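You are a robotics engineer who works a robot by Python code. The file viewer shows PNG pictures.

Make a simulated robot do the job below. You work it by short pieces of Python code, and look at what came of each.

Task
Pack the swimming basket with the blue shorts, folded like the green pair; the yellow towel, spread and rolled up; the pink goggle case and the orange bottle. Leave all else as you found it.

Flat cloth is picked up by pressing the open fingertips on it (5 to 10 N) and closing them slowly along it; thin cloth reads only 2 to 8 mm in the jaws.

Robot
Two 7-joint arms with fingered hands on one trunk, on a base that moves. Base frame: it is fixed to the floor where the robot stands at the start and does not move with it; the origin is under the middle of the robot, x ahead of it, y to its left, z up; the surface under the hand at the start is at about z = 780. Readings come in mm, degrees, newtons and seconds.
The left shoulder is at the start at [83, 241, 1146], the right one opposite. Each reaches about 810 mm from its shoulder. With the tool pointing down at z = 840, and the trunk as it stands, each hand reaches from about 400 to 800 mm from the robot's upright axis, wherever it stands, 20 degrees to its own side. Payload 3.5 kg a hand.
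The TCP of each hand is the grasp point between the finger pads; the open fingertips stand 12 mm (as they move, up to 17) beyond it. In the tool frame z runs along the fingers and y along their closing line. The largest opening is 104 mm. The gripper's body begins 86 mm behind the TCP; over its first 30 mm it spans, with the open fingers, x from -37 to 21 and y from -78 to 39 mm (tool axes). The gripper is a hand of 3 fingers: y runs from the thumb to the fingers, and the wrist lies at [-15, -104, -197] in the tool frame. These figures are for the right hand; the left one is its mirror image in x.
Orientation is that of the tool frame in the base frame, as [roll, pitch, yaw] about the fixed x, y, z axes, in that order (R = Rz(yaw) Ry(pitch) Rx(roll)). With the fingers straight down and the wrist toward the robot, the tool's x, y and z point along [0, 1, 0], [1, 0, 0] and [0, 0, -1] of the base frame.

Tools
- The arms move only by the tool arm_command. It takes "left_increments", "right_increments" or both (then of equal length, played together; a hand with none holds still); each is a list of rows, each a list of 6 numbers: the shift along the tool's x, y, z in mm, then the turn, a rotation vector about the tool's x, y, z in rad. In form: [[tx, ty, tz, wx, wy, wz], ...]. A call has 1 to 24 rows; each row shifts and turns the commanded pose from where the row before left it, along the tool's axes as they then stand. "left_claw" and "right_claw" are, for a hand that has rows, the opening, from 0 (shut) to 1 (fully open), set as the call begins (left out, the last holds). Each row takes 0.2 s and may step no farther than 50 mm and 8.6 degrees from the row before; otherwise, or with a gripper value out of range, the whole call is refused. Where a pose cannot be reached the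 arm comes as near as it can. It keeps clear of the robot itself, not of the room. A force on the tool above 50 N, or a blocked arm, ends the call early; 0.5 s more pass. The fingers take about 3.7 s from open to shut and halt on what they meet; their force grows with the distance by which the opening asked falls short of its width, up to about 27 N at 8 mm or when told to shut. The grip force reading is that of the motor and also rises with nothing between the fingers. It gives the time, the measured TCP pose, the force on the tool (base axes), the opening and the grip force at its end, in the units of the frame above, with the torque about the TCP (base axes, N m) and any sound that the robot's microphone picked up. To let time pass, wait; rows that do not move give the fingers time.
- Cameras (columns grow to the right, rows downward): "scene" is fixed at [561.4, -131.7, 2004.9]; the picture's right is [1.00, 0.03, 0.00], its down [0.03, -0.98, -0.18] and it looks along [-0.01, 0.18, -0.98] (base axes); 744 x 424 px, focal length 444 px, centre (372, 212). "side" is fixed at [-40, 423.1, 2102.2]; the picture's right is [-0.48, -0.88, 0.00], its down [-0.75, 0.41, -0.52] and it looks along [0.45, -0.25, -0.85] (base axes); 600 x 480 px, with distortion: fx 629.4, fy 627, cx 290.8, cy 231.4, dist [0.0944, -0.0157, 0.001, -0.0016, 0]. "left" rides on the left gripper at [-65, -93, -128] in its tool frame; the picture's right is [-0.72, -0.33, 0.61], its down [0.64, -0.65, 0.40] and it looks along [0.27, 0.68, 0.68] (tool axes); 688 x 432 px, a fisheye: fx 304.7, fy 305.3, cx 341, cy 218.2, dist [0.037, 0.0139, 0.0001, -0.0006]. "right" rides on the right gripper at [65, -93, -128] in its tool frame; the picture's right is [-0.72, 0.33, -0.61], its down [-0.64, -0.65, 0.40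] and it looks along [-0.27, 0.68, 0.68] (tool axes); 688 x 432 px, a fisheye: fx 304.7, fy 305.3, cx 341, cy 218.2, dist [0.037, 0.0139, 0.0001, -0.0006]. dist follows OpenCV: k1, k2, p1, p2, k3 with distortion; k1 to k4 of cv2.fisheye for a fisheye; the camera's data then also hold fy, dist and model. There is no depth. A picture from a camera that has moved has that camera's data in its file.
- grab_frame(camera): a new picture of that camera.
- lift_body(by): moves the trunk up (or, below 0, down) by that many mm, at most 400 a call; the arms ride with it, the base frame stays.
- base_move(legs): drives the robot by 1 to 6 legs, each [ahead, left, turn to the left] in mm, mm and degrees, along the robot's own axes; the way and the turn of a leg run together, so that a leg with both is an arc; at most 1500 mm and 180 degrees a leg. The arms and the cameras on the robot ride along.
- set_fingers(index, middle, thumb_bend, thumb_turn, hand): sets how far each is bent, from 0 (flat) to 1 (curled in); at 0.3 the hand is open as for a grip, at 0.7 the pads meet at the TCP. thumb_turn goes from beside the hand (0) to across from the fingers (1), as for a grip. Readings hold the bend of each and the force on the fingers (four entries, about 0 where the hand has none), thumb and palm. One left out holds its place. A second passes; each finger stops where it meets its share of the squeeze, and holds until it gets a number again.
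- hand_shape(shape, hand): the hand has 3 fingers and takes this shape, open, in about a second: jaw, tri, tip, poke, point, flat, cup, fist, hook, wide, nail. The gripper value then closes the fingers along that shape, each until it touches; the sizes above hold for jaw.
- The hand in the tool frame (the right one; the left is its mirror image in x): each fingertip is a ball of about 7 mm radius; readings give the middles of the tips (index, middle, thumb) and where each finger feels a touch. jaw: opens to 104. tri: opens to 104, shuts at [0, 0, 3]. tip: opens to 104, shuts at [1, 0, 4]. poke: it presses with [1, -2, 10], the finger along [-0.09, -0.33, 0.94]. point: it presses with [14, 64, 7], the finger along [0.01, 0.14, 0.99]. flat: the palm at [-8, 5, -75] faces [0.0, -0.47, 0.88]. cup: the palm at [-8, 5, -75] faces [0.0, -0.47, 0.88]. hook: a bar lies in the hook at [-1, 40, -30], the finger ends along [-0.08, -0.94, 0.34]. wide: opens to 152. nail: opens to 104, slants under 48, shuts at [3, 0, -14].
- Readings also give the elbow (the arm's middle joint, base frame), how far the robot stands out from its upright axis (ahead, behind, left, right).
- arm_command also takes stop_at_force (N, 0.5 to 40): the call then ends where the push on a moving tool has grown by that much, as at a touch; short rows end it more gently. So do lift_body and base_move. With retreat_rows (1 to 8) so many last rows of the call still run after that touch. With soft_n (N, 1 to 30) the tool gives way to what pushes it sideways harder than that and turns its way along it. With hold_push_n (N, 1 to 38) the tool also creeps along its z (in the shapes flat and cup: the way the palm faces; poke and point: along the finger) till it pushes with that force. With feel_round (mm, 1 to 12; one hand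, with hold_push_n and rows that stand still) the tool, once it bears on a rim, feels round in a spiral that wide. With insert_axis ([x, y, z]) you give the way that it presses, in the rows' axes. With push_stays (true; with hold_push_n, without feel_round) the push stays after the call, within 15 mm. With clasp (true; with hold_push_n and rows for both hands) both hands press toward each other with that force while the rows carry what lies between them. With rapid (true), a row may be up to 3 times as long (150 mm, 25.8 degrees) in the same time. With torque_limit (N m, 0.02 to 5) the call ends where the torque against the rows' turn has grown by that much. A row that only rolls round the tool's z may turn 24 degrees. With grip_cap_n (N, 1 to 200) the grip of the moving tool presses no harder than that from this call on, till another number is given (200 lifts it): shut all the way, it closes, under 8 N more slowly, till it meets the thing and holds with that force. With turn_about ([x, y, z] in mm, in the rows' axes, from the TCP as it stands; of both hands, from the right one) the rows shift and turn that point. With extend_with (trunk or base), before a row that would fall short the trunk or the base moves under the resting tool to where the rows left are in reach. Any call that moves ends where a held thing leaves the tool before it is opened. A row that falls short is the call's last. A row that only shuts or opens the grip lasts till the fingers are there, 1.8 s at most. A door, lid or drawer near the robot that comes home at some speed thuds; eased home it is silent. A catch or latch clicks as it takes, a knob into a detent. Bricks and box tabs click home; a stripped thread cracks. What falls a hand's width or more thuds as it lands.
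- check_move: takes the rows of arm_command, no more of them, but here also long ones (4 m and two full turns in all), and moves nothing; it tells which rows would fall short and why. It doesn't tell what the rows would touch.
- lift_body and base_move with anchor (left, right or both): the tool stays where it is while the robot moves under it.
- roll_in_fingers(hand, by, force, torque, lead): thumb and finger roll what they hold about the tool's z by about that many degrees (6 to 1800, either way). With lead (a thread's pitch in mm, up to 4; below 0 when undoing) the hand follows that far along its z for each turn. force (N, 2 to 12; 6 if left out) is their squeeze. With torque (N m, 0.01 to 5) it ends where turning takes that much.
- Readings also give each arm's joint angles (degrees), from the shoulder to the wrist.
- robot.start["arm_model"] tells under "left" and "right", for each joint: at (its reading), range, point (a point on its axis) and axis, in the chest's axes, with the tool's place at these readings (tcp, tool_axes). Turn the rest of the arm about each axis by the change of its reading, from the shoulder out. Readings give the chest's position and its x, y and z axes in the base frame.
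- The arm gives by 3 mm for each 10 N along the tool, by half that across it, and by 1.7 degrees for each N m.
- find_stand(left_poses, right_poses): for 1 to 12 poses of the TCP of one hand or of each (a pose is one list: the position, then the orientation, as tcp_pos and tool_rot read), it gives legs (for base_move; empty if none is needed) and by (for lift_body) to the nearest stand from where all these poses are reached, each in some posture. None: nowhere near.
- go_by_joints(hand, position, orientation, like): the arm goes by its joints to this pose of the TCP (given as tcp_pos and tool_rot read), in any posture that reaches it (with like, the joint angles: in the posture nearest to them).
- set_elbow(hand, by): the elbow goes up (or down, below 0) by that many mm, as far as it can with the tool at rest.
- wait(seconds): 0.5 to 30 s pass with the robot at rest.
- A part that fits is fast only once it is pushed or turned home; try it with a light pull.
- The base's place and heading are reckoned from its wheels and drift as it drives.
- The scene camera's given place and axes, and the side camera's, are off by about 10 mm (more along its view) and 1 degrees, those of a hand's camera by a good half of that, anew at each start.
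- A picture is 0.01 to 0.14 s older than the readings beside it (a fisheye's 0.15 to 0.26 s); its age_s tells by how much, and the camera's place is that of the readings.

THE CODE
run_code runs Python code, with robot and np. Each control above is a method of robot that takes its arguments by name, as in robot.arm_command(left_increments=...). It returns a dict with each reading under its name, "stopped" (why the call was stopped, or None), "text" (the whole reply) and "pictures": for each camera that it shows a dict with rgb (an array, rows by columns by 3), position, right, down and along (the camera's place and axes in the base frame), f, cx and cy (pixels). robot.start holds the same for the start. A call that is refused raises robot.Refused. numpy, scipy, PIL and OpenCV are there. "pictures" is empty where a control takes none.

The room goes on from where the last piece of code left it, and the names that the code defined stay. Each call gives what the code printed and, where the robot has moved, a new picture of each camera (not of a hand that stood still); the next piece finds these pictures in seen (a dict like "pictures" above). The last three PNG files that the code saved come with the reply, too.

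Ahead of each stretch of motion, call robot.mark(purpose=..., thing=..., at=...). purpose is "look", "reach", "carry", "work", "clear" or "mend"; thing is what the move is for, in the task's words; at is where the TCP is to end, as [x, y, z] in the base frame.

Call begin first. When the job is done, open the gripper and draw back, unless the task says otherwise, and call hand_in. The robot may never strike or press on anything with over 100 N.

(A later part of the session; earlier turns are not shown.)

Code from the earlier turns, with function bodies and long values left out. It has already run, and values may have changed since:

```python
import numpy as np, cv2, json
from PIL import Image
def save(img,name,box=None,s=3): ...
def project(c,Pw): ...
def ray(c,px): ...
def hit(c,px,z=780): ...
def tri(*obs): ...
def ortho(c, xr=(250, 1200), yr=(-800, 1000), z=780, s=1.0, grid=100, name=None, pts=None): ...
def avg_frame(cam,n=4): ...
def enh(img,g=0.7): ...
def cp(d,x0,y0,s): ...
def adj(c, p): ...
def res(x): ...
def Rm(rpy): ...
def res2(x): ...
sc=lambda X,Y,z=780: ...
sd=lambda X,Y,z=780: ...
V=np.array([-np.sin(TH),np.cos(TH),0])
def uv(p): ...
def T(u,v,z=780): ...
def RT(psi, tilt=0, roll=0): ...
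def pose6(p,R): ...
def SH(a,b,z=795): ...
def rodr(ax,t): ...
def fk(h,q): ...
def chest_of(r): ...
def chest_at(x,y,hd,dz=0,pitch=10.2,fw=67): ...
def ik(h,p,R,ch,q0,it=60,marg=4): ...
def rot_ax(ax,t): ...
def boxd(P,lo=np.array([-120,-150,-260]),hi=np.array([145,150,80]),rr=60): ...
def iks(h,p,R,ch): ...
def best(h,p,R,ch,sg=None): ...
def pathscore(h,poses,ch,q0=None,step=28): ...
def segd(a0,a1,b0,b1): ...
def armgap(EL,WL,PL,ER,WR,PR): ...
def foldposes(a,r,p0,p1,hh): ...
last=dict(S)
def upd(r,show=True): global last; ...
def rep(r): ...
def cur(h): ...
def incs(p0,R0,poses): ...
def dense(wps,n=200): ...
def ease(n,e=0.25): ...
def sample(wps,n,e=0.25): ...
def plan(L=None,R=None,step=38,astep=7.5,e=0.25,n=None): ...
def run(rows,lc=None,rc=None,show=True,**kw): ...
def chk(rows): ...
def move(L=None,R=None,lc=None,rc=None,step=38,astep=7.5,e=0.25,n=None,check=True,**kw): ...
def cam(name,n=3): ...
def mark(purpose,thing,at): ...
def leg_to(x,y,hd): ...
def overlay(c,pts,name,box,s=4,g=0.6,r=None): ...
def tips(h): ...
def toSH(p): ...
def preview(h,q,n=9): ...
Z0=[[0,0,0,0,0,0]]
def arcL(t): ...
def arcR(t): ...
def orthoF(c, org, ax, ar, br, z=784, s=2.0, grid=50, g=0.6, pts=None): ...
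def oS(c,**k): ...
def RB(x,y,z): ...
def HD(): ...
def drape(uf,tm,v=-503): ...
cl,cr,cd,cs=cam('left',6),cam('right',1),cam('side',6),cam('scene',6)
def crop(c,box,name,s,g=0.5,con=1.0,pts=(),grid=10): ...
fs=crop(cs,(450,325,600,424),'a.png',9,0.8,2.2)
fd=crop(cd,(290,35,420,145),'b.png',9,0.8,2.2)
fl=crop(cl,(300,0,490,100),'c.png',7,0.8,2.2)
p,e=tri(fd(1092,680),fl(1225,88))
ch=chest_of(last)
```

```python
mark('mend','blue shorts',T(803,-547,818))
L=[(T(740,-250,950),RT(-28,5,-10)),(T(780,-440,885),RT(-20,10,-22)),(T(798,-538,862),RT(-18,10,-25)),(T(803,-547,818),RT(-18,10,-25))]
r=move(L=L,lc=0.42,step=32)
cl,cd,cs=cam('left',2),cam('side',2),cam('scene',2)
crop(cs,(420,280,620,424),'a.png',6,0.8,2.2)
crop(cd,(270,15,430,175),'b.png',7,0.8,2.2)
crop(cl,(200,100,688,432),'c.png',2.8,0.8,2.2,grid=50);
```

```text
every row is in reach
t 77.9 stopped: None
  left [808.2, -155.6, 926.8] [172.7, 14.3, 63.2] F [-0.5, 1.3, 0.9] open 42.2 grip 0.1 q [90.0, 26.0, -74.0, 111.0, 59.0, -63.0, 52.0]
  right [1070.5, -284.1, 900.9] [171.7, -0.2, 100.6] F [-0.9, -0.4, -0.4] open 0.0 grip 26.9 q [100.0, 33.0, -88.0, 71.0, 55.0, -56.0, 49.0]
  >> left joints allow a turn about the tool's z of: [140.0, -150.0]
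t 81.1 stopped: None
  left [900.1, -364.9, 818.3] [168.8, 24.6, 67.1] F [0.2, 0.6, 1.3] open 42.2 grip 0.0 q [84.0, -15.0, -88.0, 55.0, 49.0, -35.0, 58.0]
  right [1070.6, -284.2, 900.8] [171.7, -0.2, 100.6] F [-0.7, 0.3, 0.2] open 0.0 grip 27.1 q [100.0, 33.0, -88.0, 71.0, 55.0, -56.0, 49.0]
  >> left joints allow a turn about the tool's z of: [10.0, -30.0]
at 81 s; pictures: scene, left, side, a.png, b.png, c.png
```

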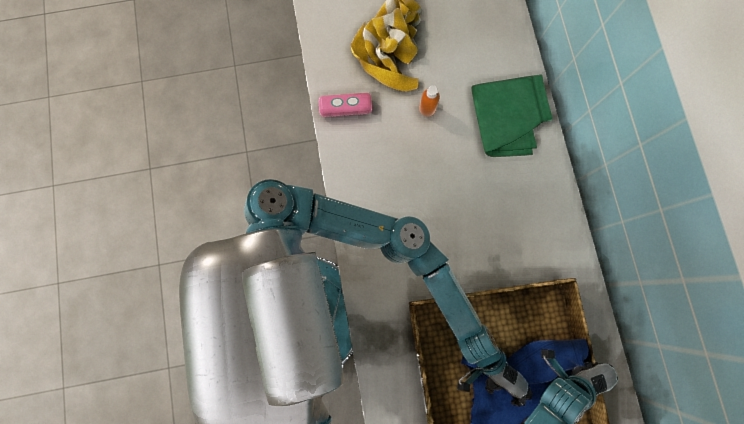

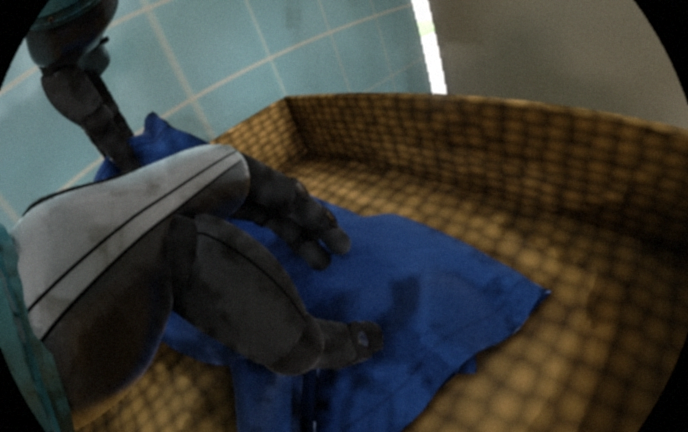

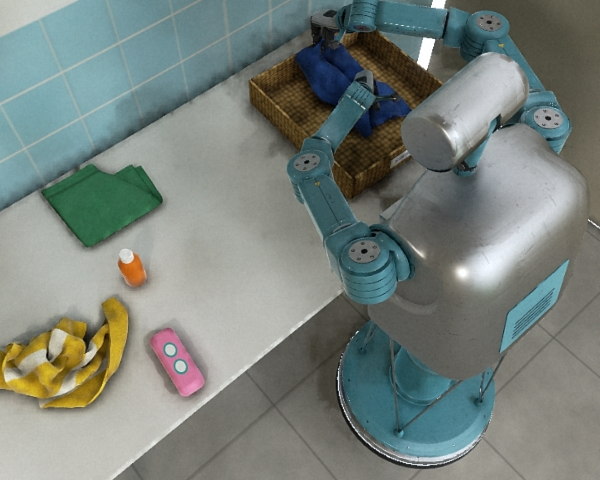

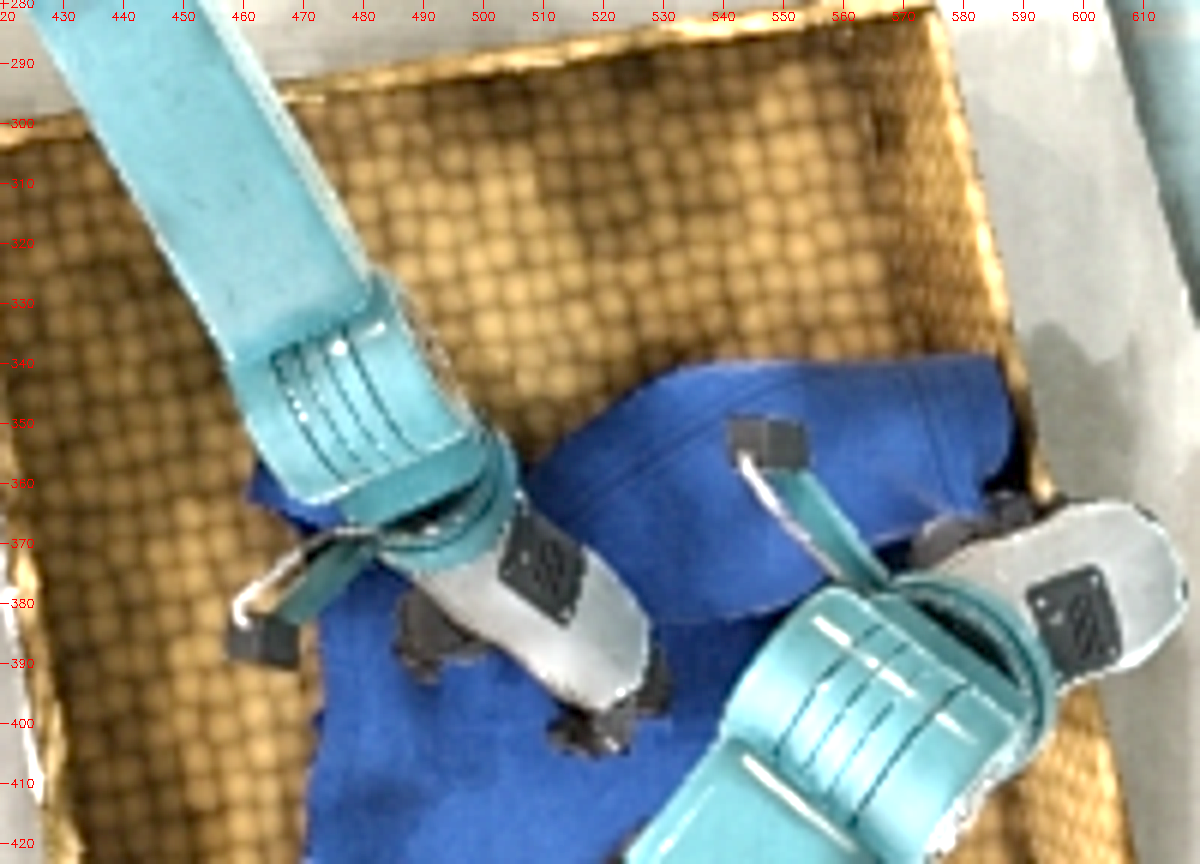

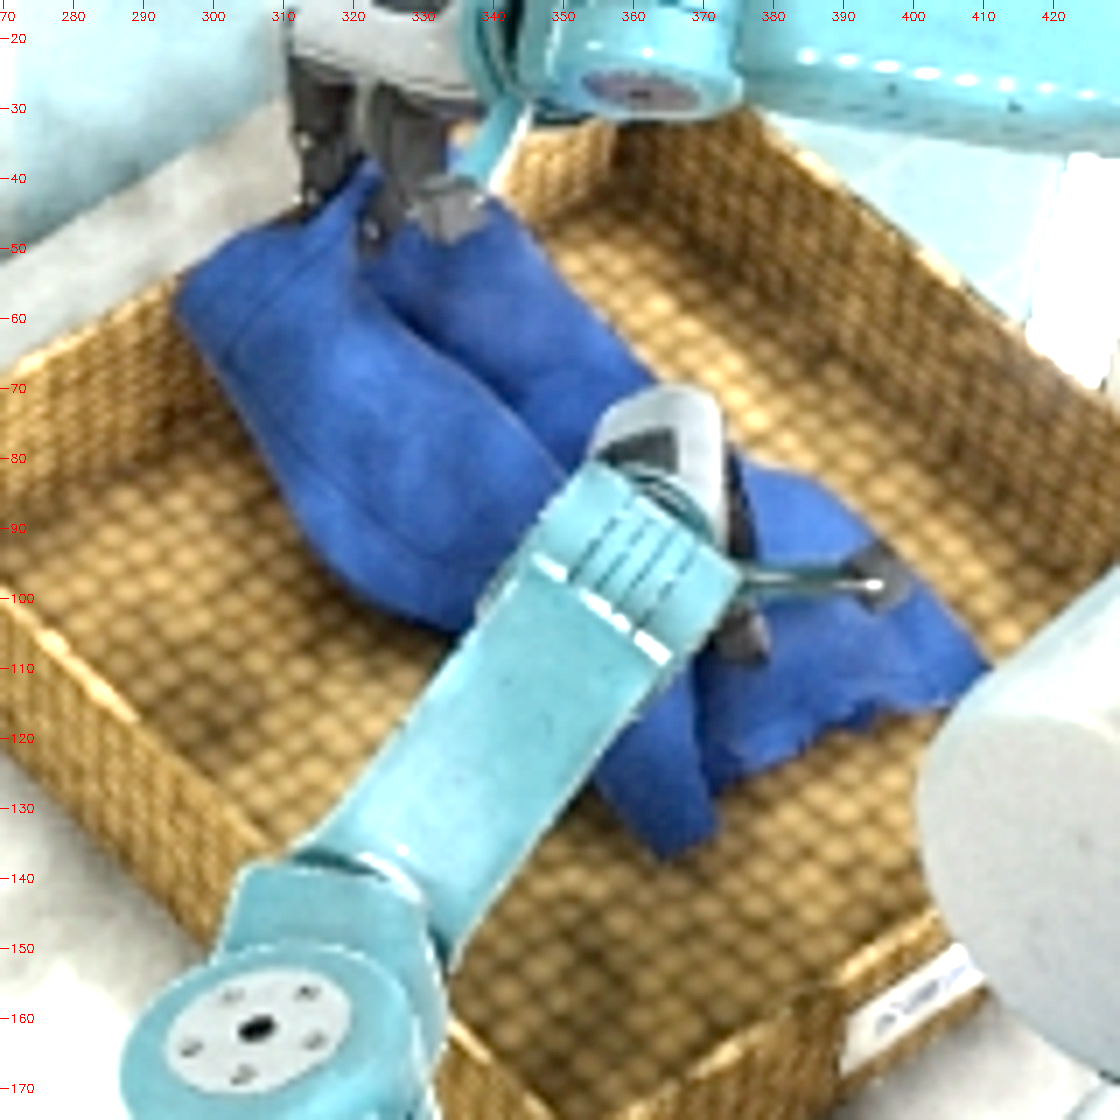

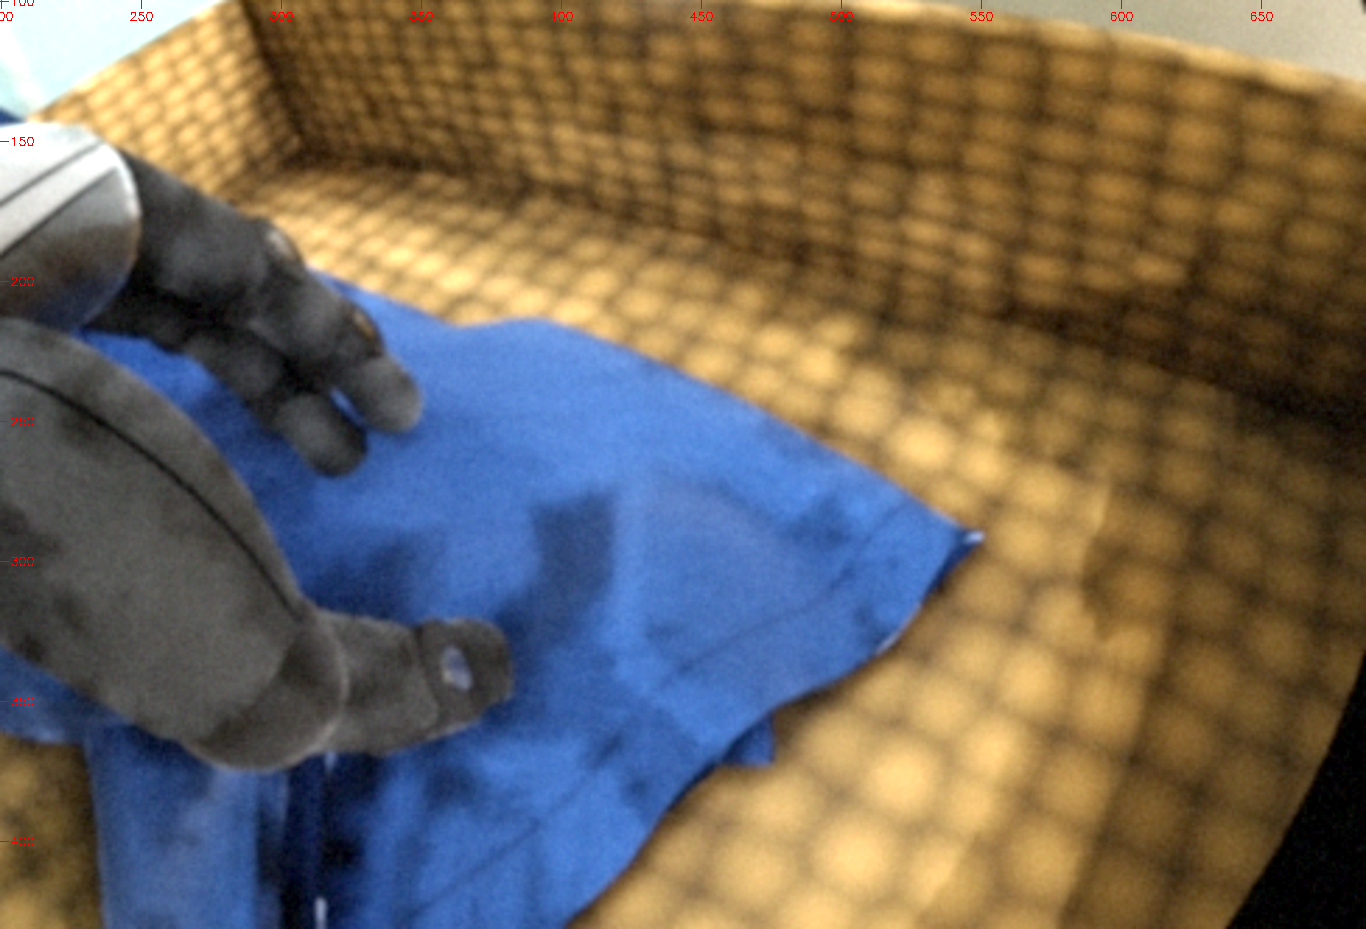

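```python
mark('mend','blue shorts',T(803,-405,820))
L=[(T(803,-480,817),RT(-12,8,-18)),(T(803,-405,820),RT(0,5,-6))]
r=move(L=L,step=13)
cl,cd,cs=cam('left',2),cam('side',2),cam('scene',2)
crop(cs,(420,280,620,424),'a.png',6,0.8,2.2)
crop(cd,(270,15,430,175),'b.png',7,0.8,2.2)
crop(cl,(200,100,688,432),'c.png',2.8,0.8,2.2,grid=50);
```

```text
every row is in reach
t 84.7 stopped: None
  left [871.0, -224.7, 820.5] [175.1, 5.8, 89.7] F [0.0, 0.1, 0.0] open 42.2 grip 0.0 q [90.0, -0.0, -91.0, 85.0, 36.0, -73.0, 83.0]
  right [1070.6, -284.3, 900.6] [171.7, -0.2, 100.6] F [-0.3, -0.2, -0.3] open 0.0 grip 26.9 q [100.0, 33.0, -88.0, 71.0, 55.0, -56.0, 49.0]
  >> left joints allow a turn about the tool's z of: [110.0, -50.0]
at 85 s; pictures: scene, left, side, a.png, b.png, c.png
```

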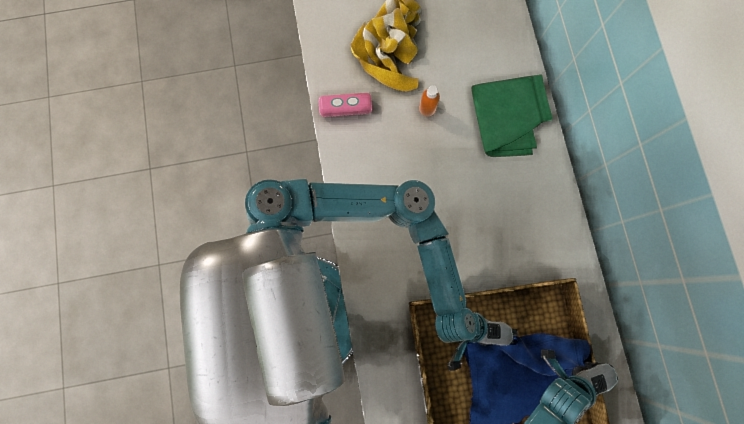

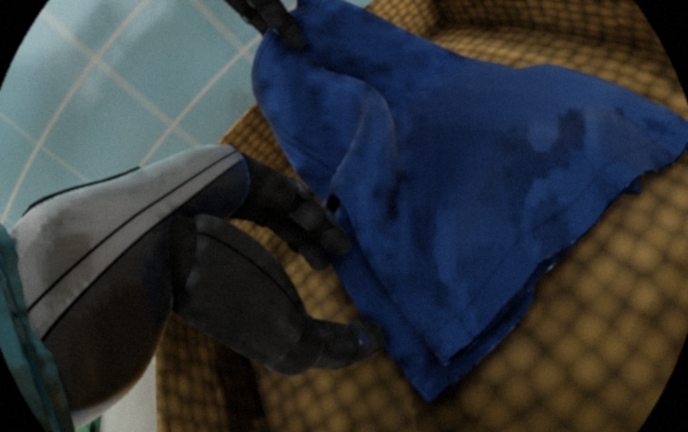

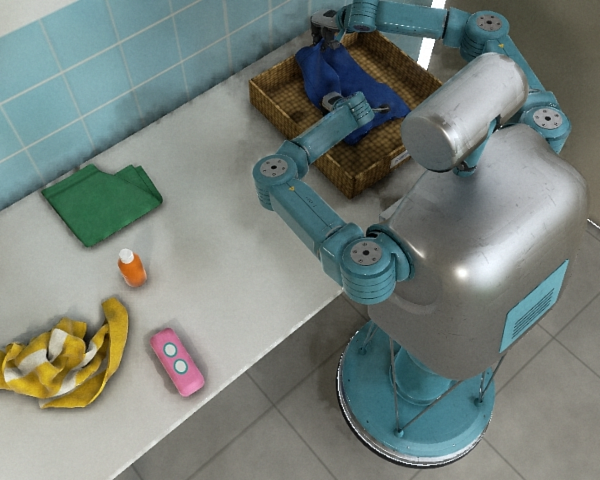

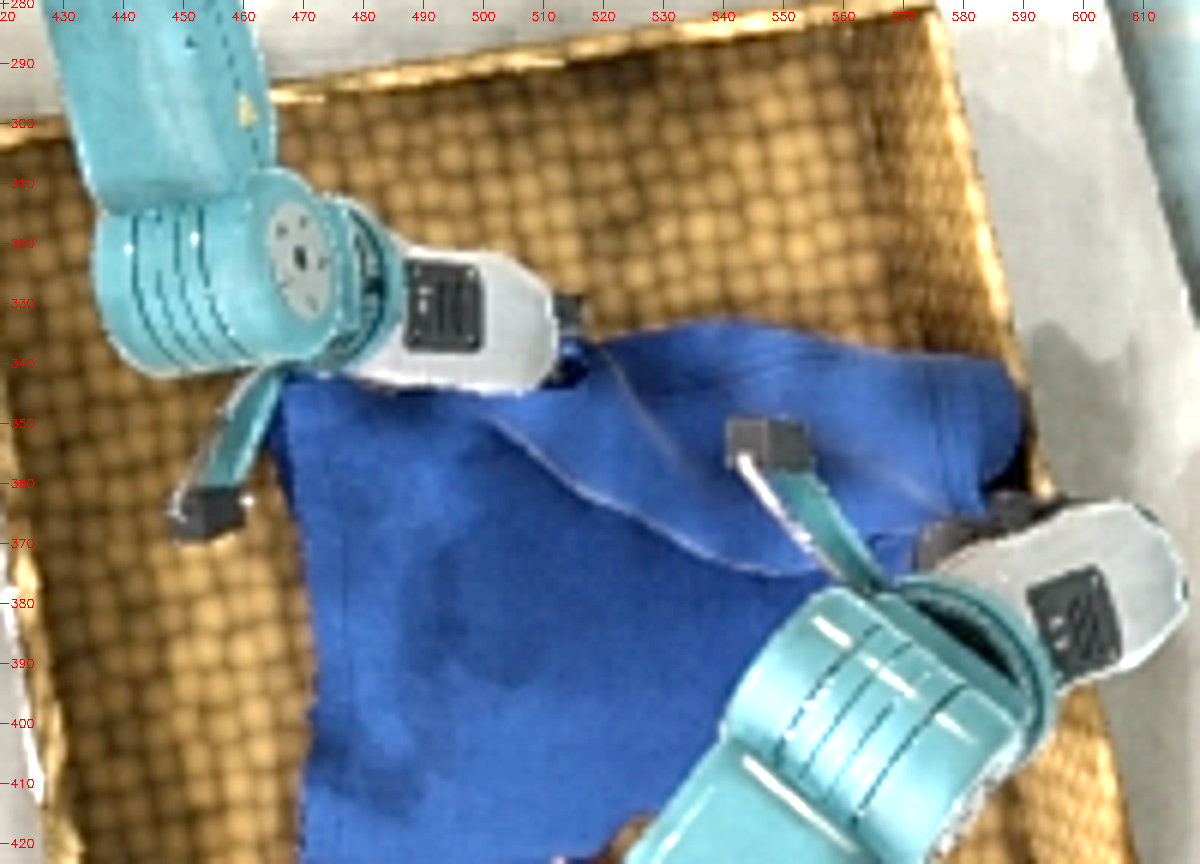

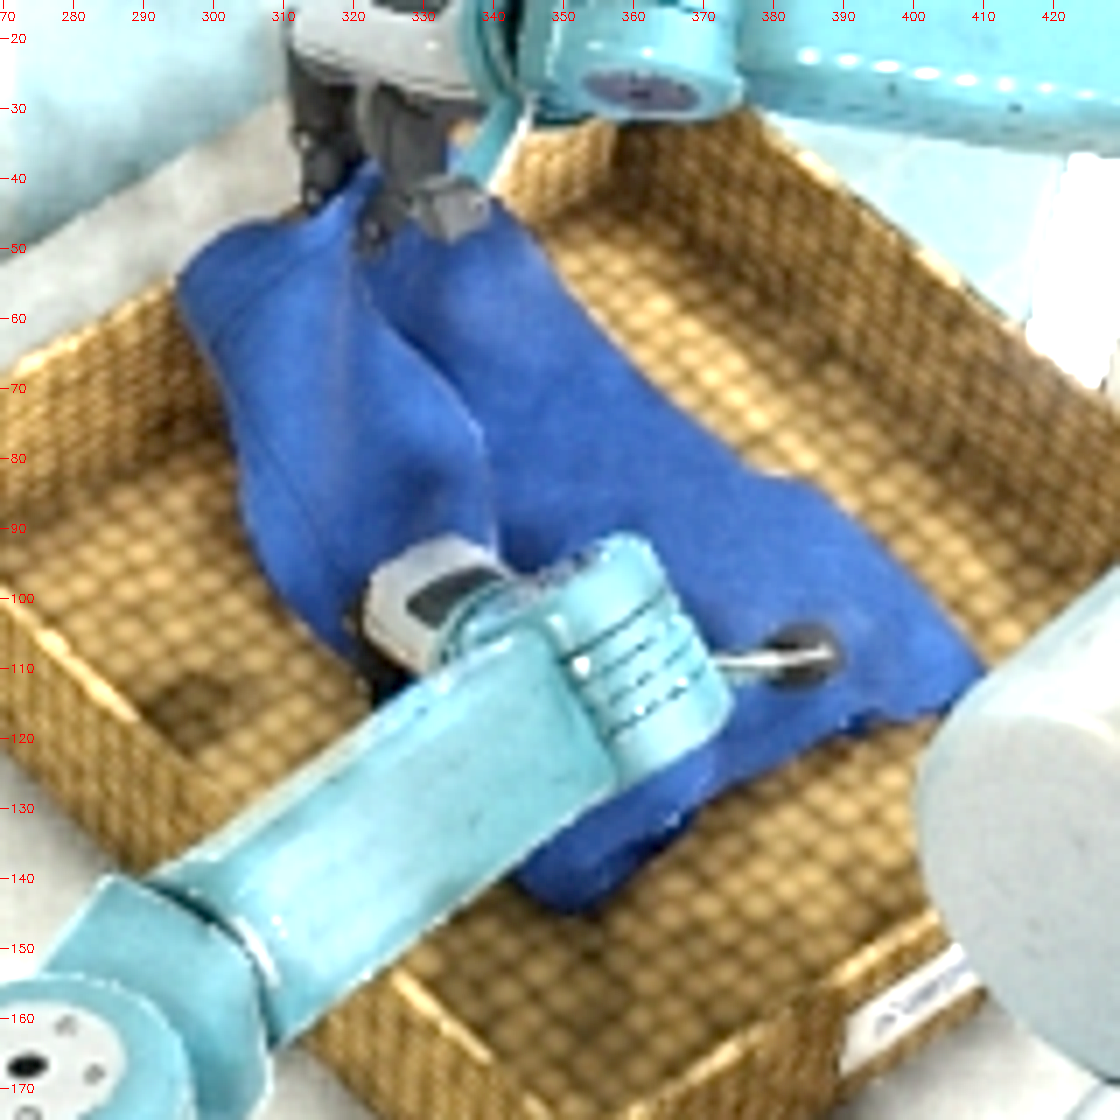

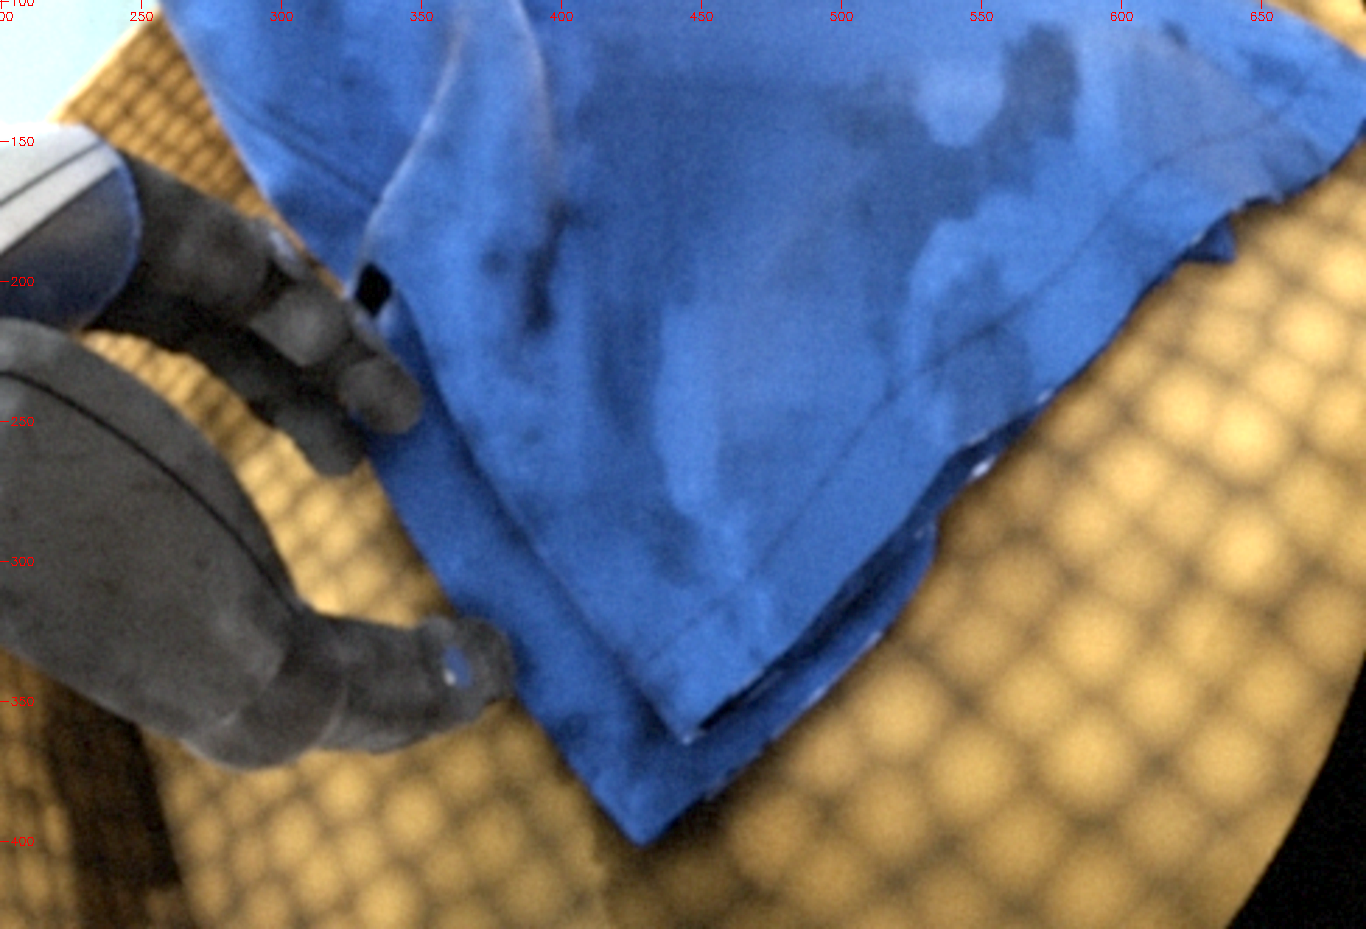

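```python
cl,cd,cs,cr=cam('left',5),cam('side',5),cam('scene',5),cam('right',3)
fl=crop(cl,(230,0,688,432),'a.png',3,0.8,2.6,grid=50)
fd=crop(cd,(285,30,425,155),'b.png',8,0.8,2.2)
fr=crop(cr,(100,170,480,432),'c.png',3,0.8,2.2,grid=50)
for n,px in dict(Rin=(429,401),Lin=(445,364),Rout=(640,192),crotch=(333,198),notch=(515,67),Lout=(688,122)).items():
    print(n,[uv(hit(cl,px,z)).round().tolist() for z in (792,802,812)])
print(uv(tri((cl,(515,67)),(cd,(377,81)))[0]))
```

```text
Rin [[737.0, -399.0, 792.0], [735.0, -401.0, 802.0], [732.0, -404.0, 812.0]]
Lin [[746.0, -416.0, 792.0], [743.0, -417.0, 802.0], [740.0, -419.0, 812.0]]
Rout [[727.0, -547.0, 792.0], [725.0, -540.0, 802.0], [723.0, -532.0, 812.0]]
crotch [[906.0, -431.0, 792.0], [892.0, -431.0, 802.0], [878.0, -432.0, 812.0]]
notch [[860.0, -616.0, 792.0], [849.0, -604.0, 802.0], [838.0, -592.0, 812.0]]
Lout [[721.0, -611.0, 792.0], [719.0, -599.0, 802.0], [718.0, -587.0, 812.0]]
[ 860.2 -617.2  791.3]
at 85 s; pictures: a.png, b.png, c.png
```

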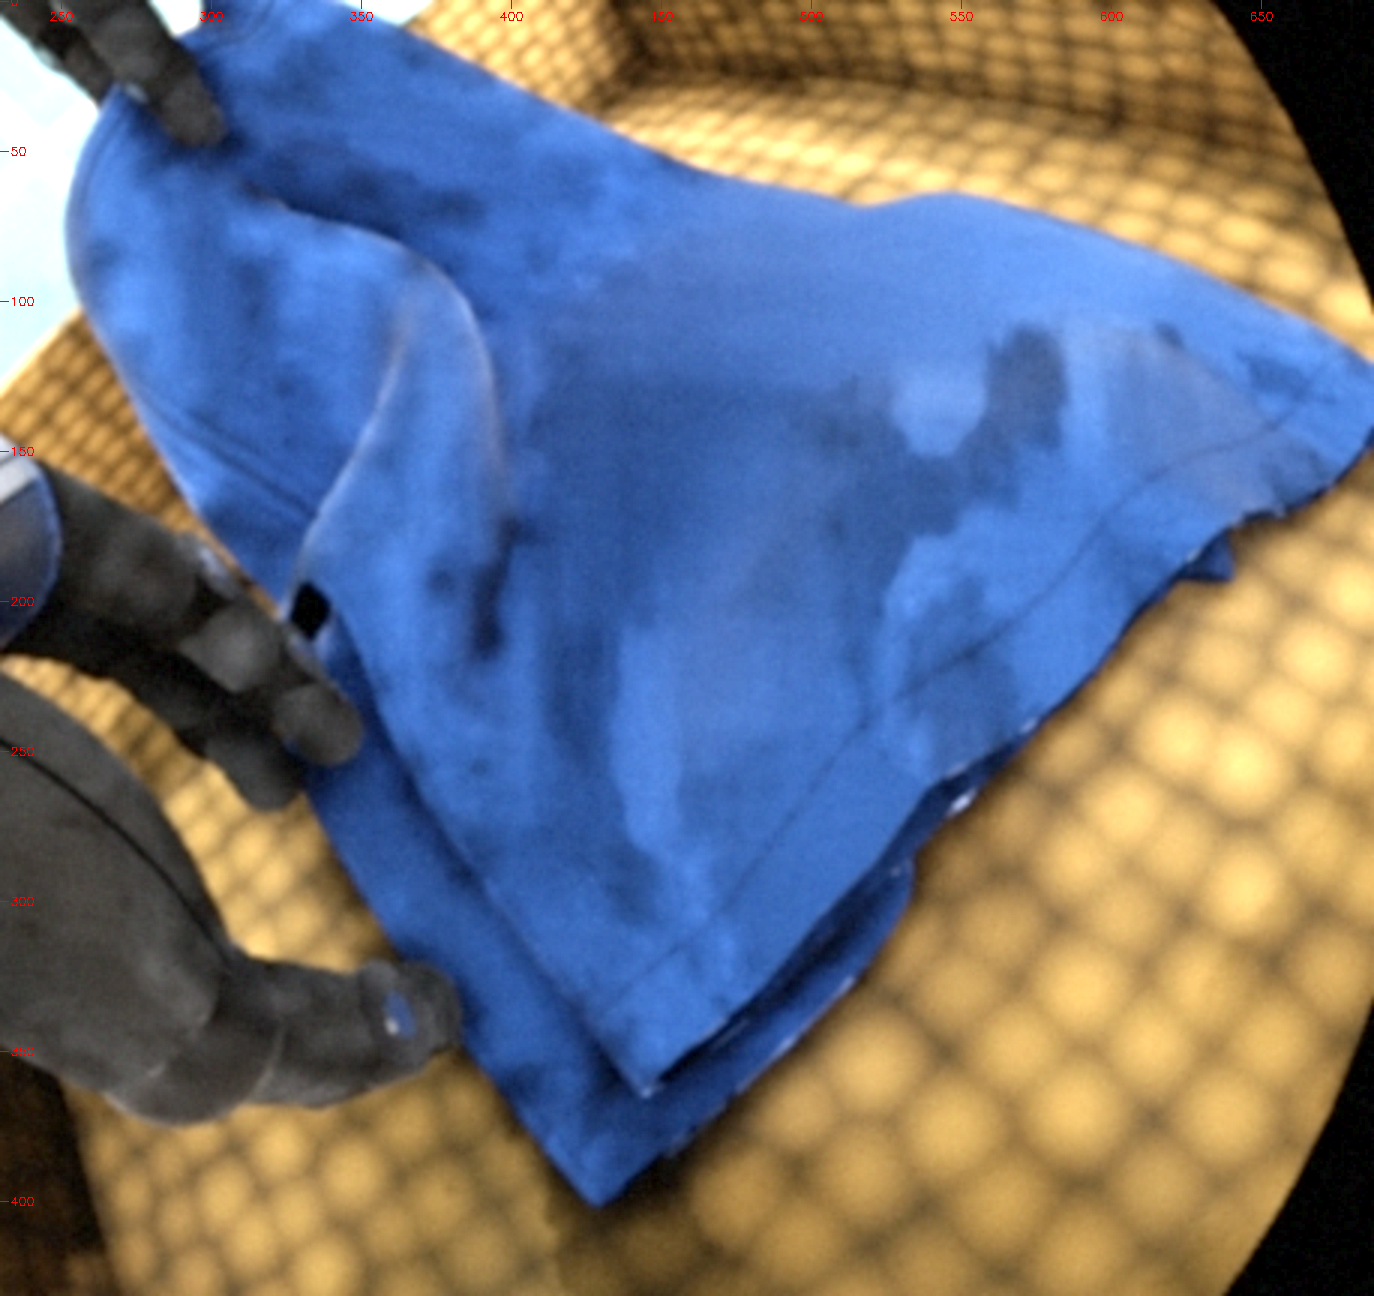

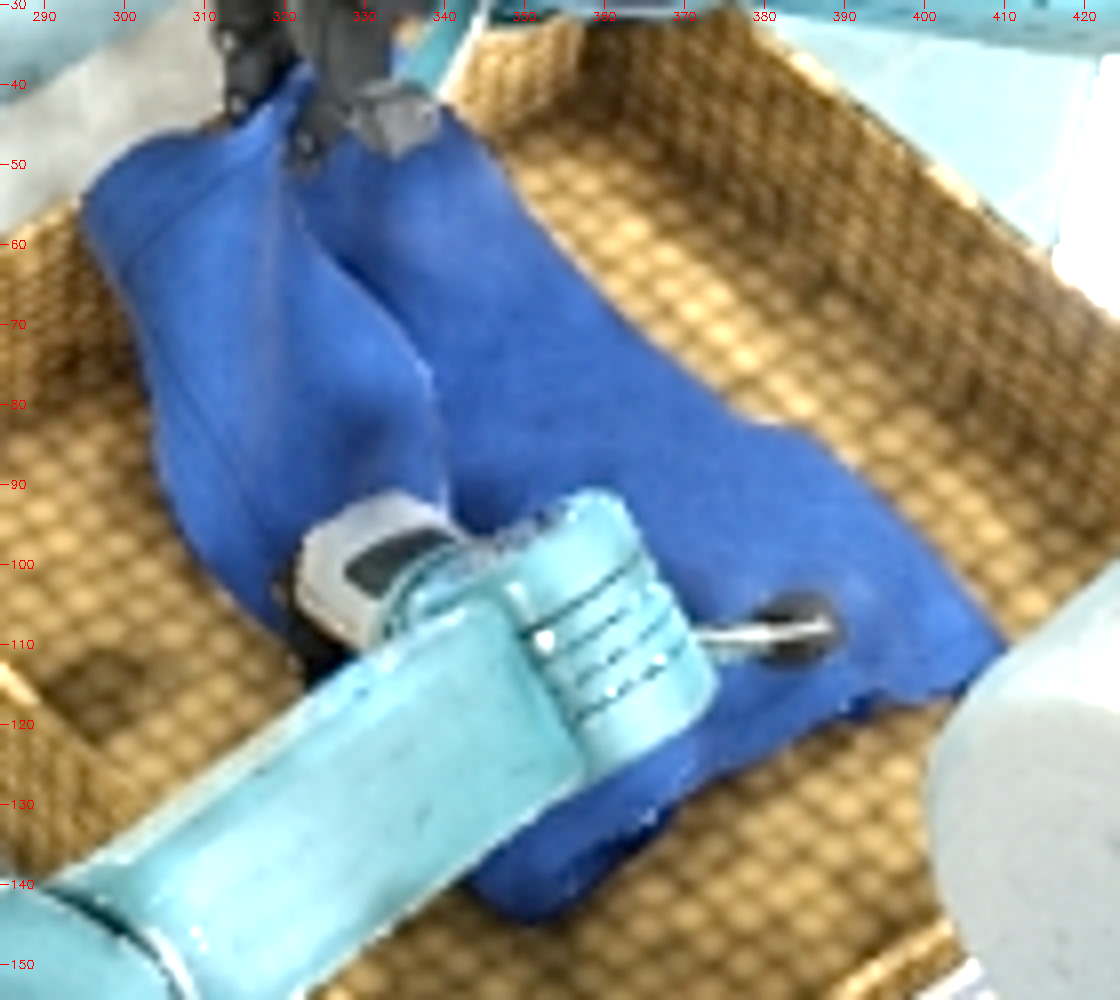

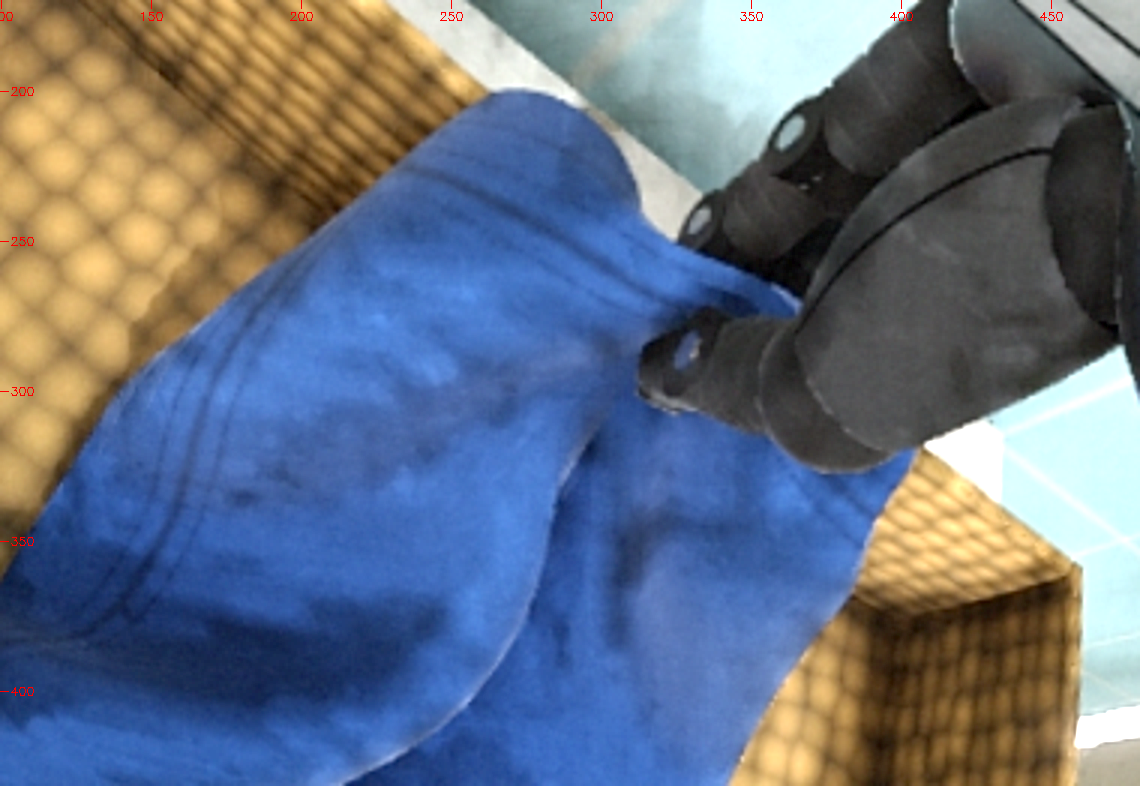

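```python
mark('mend','blue shorts',T(808,-426,800))
L=[(T(806,-412,832),RT(2,2,-3)),(T(808,-426,830),RT(3.5)),(T(808,-427,810),RT(3.5))]
R=[(T(980,-480,896),RT(10.5,8))]
r=move(L=L,R=R,lc=0.77,n=8)
r=upd(robot.arm_command(left_increments=Z0*4,hold_push_n=3))
cl=cam('left',2); crop(cl,(230,0,688,432),'a.png',3,0.8,2.6,grid=50);
print([uv(t) for t in tips('left')])
```

```text
every row is in reach
t 86.6 stopped: None
  left [880.1, -246.8, 809.9] [179.9, 0.2, 93.5] F [0.1, 1.0, 0.9] open 81.3 grip 0.0 q [90.0, -11.0, -91.0, 68.0, 41.0, -77.0, 77.0]
  right [1059.7, -261.6, 895.7] [172.2, 0.3, 100.6] F [-0.1, -0.8, -0.2] open 0.0 grip 26.8 q [100.0, 31.0, -88.0, 72.0, 53.0, -59.0, 52.0]
  >> left joints allow a turn about the tool's z of: [90.0, -20.0] | right joints allow a turn about the tool's z of: [70.0, -60.0]
t 87.9 stopped: None
  left [880.1, -246.7, 806.8] [179.8, 0.1, 93.5] F [-0.3, 0.6, 1.1] open 81.4 grip 0.1 q [90.0, -12.0, -91.0, 68.0, 41.0, -76.0, 77.0]
  right [1059.8, -261.6, 895.8] [172.2, 0.3, 100.6] F [-0.1, -0.5, -0.3] open 0.0 grip 27.3 q [100.0, 31.0, -88.0, 72.0, 53.0, -59.0, 52.0]
  >> left joints allow a turn about the tool's z of: [90.0, -20.0]
[array([ 853.1, -440.9,  803.6]), array([ 855.6, -423.7,  803.3]), array([ 760.4, -421. ,  803. ])]
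at 88 s; pictures: scene, right, left, side, a.png
```

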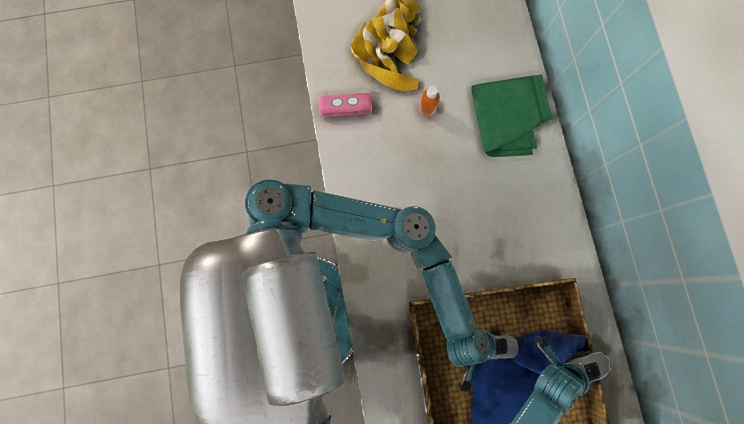

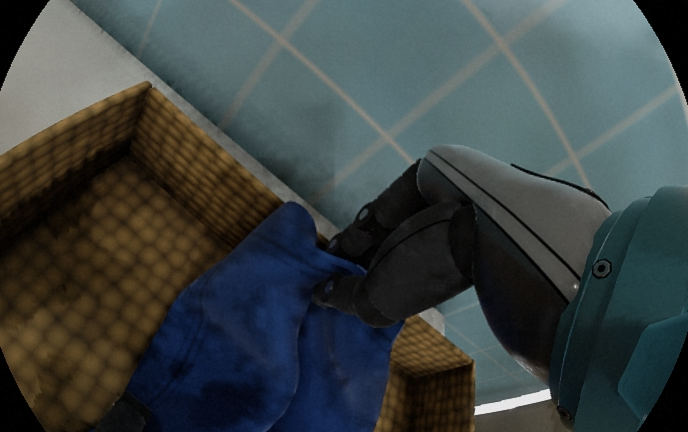

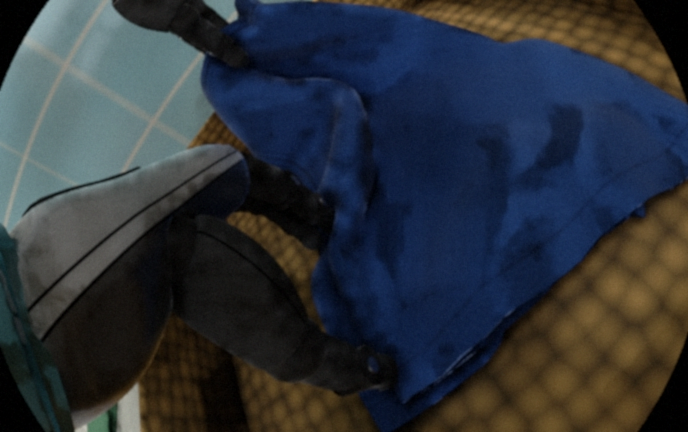

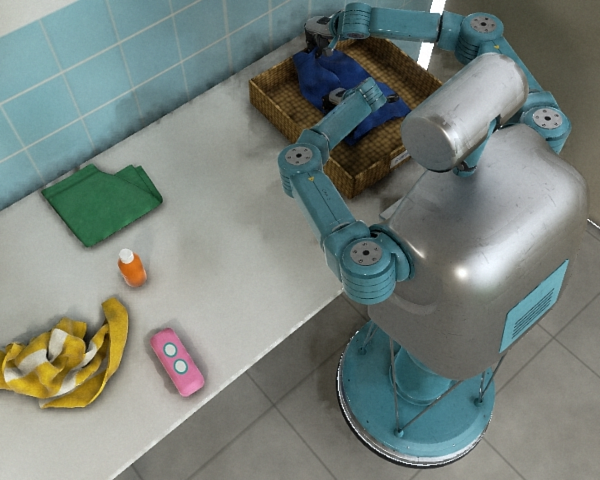

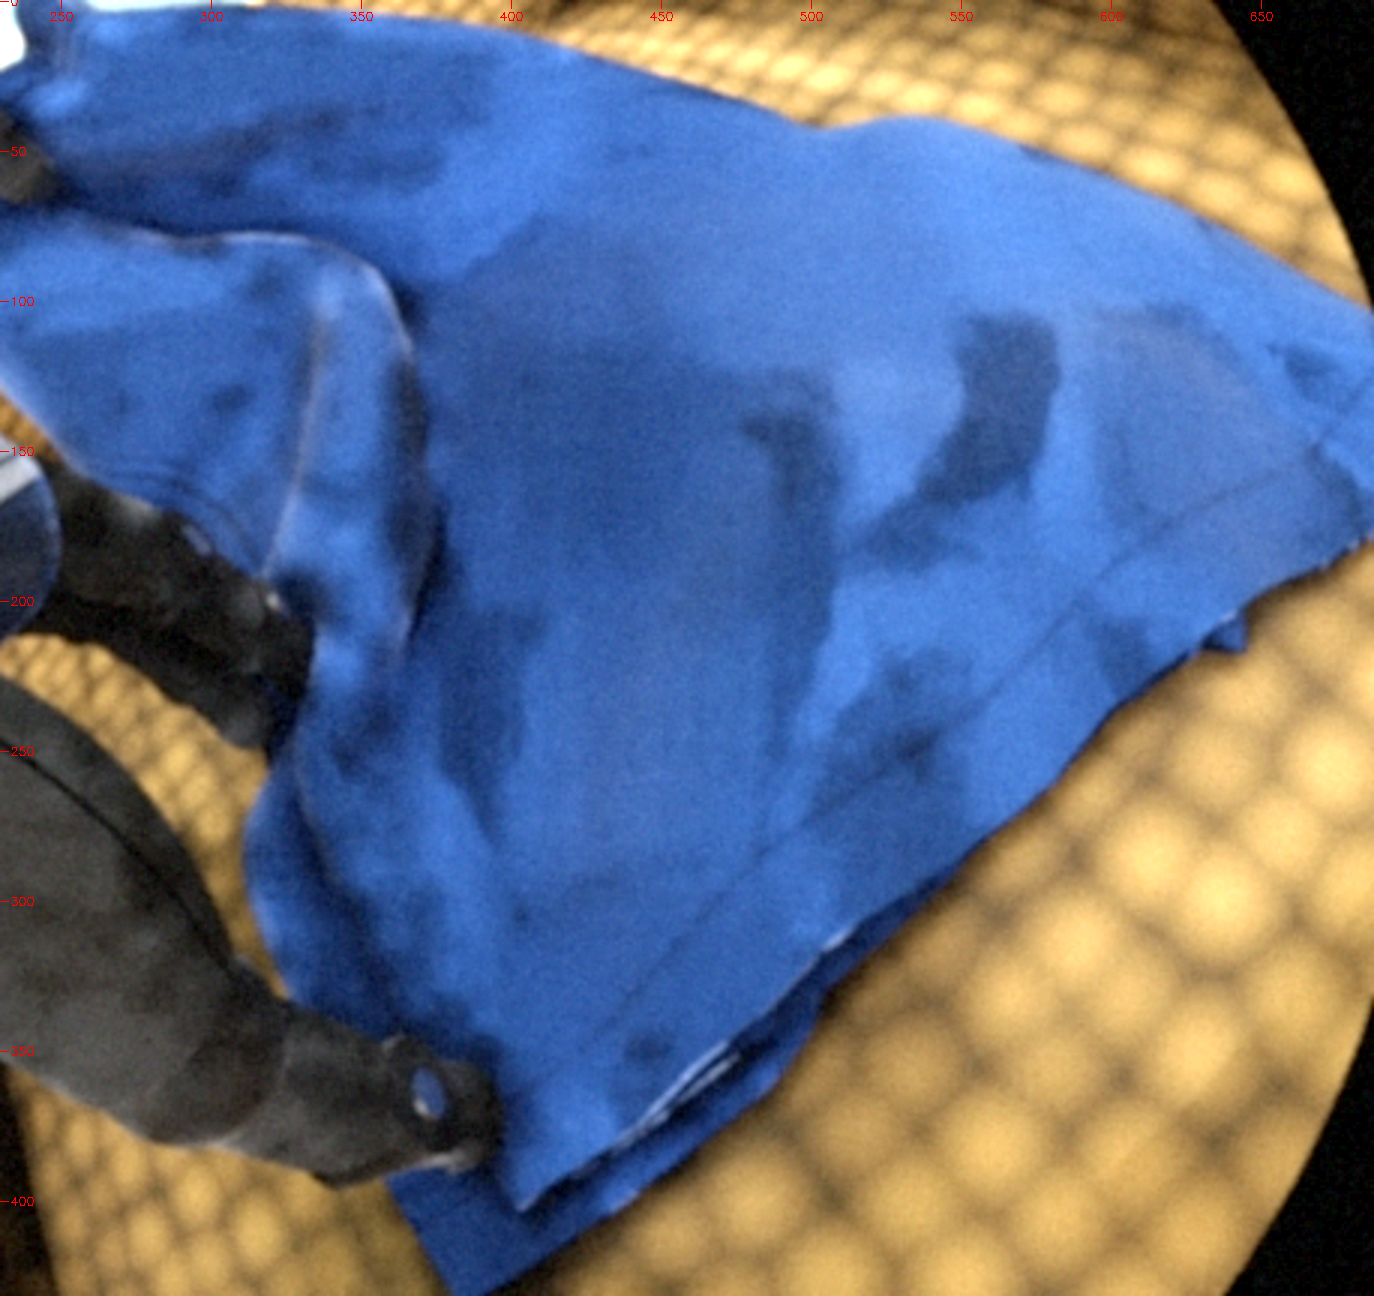

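```python
mark('mend','blue shorts',T(808,-372,802))
r=upd(robot.arm_command(left_increments=Z0*5,hold_push_n=4))
p,R_=cur('left'); d=R_.T@(V*5.0); d[2]=0
r=upd(robot.arm_command(left_increments=[[float(d[0]),float(d[1]),0,0,0,0]]*11,hold_push_n=4))
cl,cd,cs,cr=cam('left',3),cam('side',3),cam('scene',3),cam('right',2)
fl=crop(cl,(200,0,688,432),'a.png',3,0.8,2.6,grid=50)
fd=crop(cd,(275,20,425,165),'b.png',7,0.8,2.2)
fs=crop(cs,(420,280,620,424),'c.png',6,0.8,2.2)
```

```text
t 89.1 stopped: None
  left [880.1, -246.6, 804.0] [179.8, 0.1, 93.5] F [0.0, 0.0, 1.6] open 81.3 grip 0.1 q [89.0, -12.0, -91.0, 68.0, 40.0, -76.0, 77.0]
  right [1059.8, -261.6, 895.8] [172.2, 0.3, 100.6] F [-0.2, -0.4, -0.3] open 0.0 grip 26.7 q [100.0, 31.0, -88.0, 72.0, 53.0, -59.0, 52.0]
  >> left joints allow a turn about the tool's z of: [90.0, -20.0]
t 91.7 stopped: None
  left [868.9, -193.3, 800.6] [179.4, 0.2, 93.3] F [0.5, -1.7, 3.9] open 80.9 grip 0.1 q [88.0, -0.0, -91.0, 82.0, 39.0, -78.0, 79.0]
  right [1059.6, -261.5, 895.9] [172.2, 0.2, 100.6] F [-0.3, -0.1, -0.2] open 0.0 grip 26.8 q [100.0, 31.0, -88.0, 72.0, 53.0, -59.0, 52.0]
  >> left joints allow a turn about the tool's z of: [100.0, -50.0]
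at 92 s; pictures: scene, left, side, a.png, b.png, c.png
```

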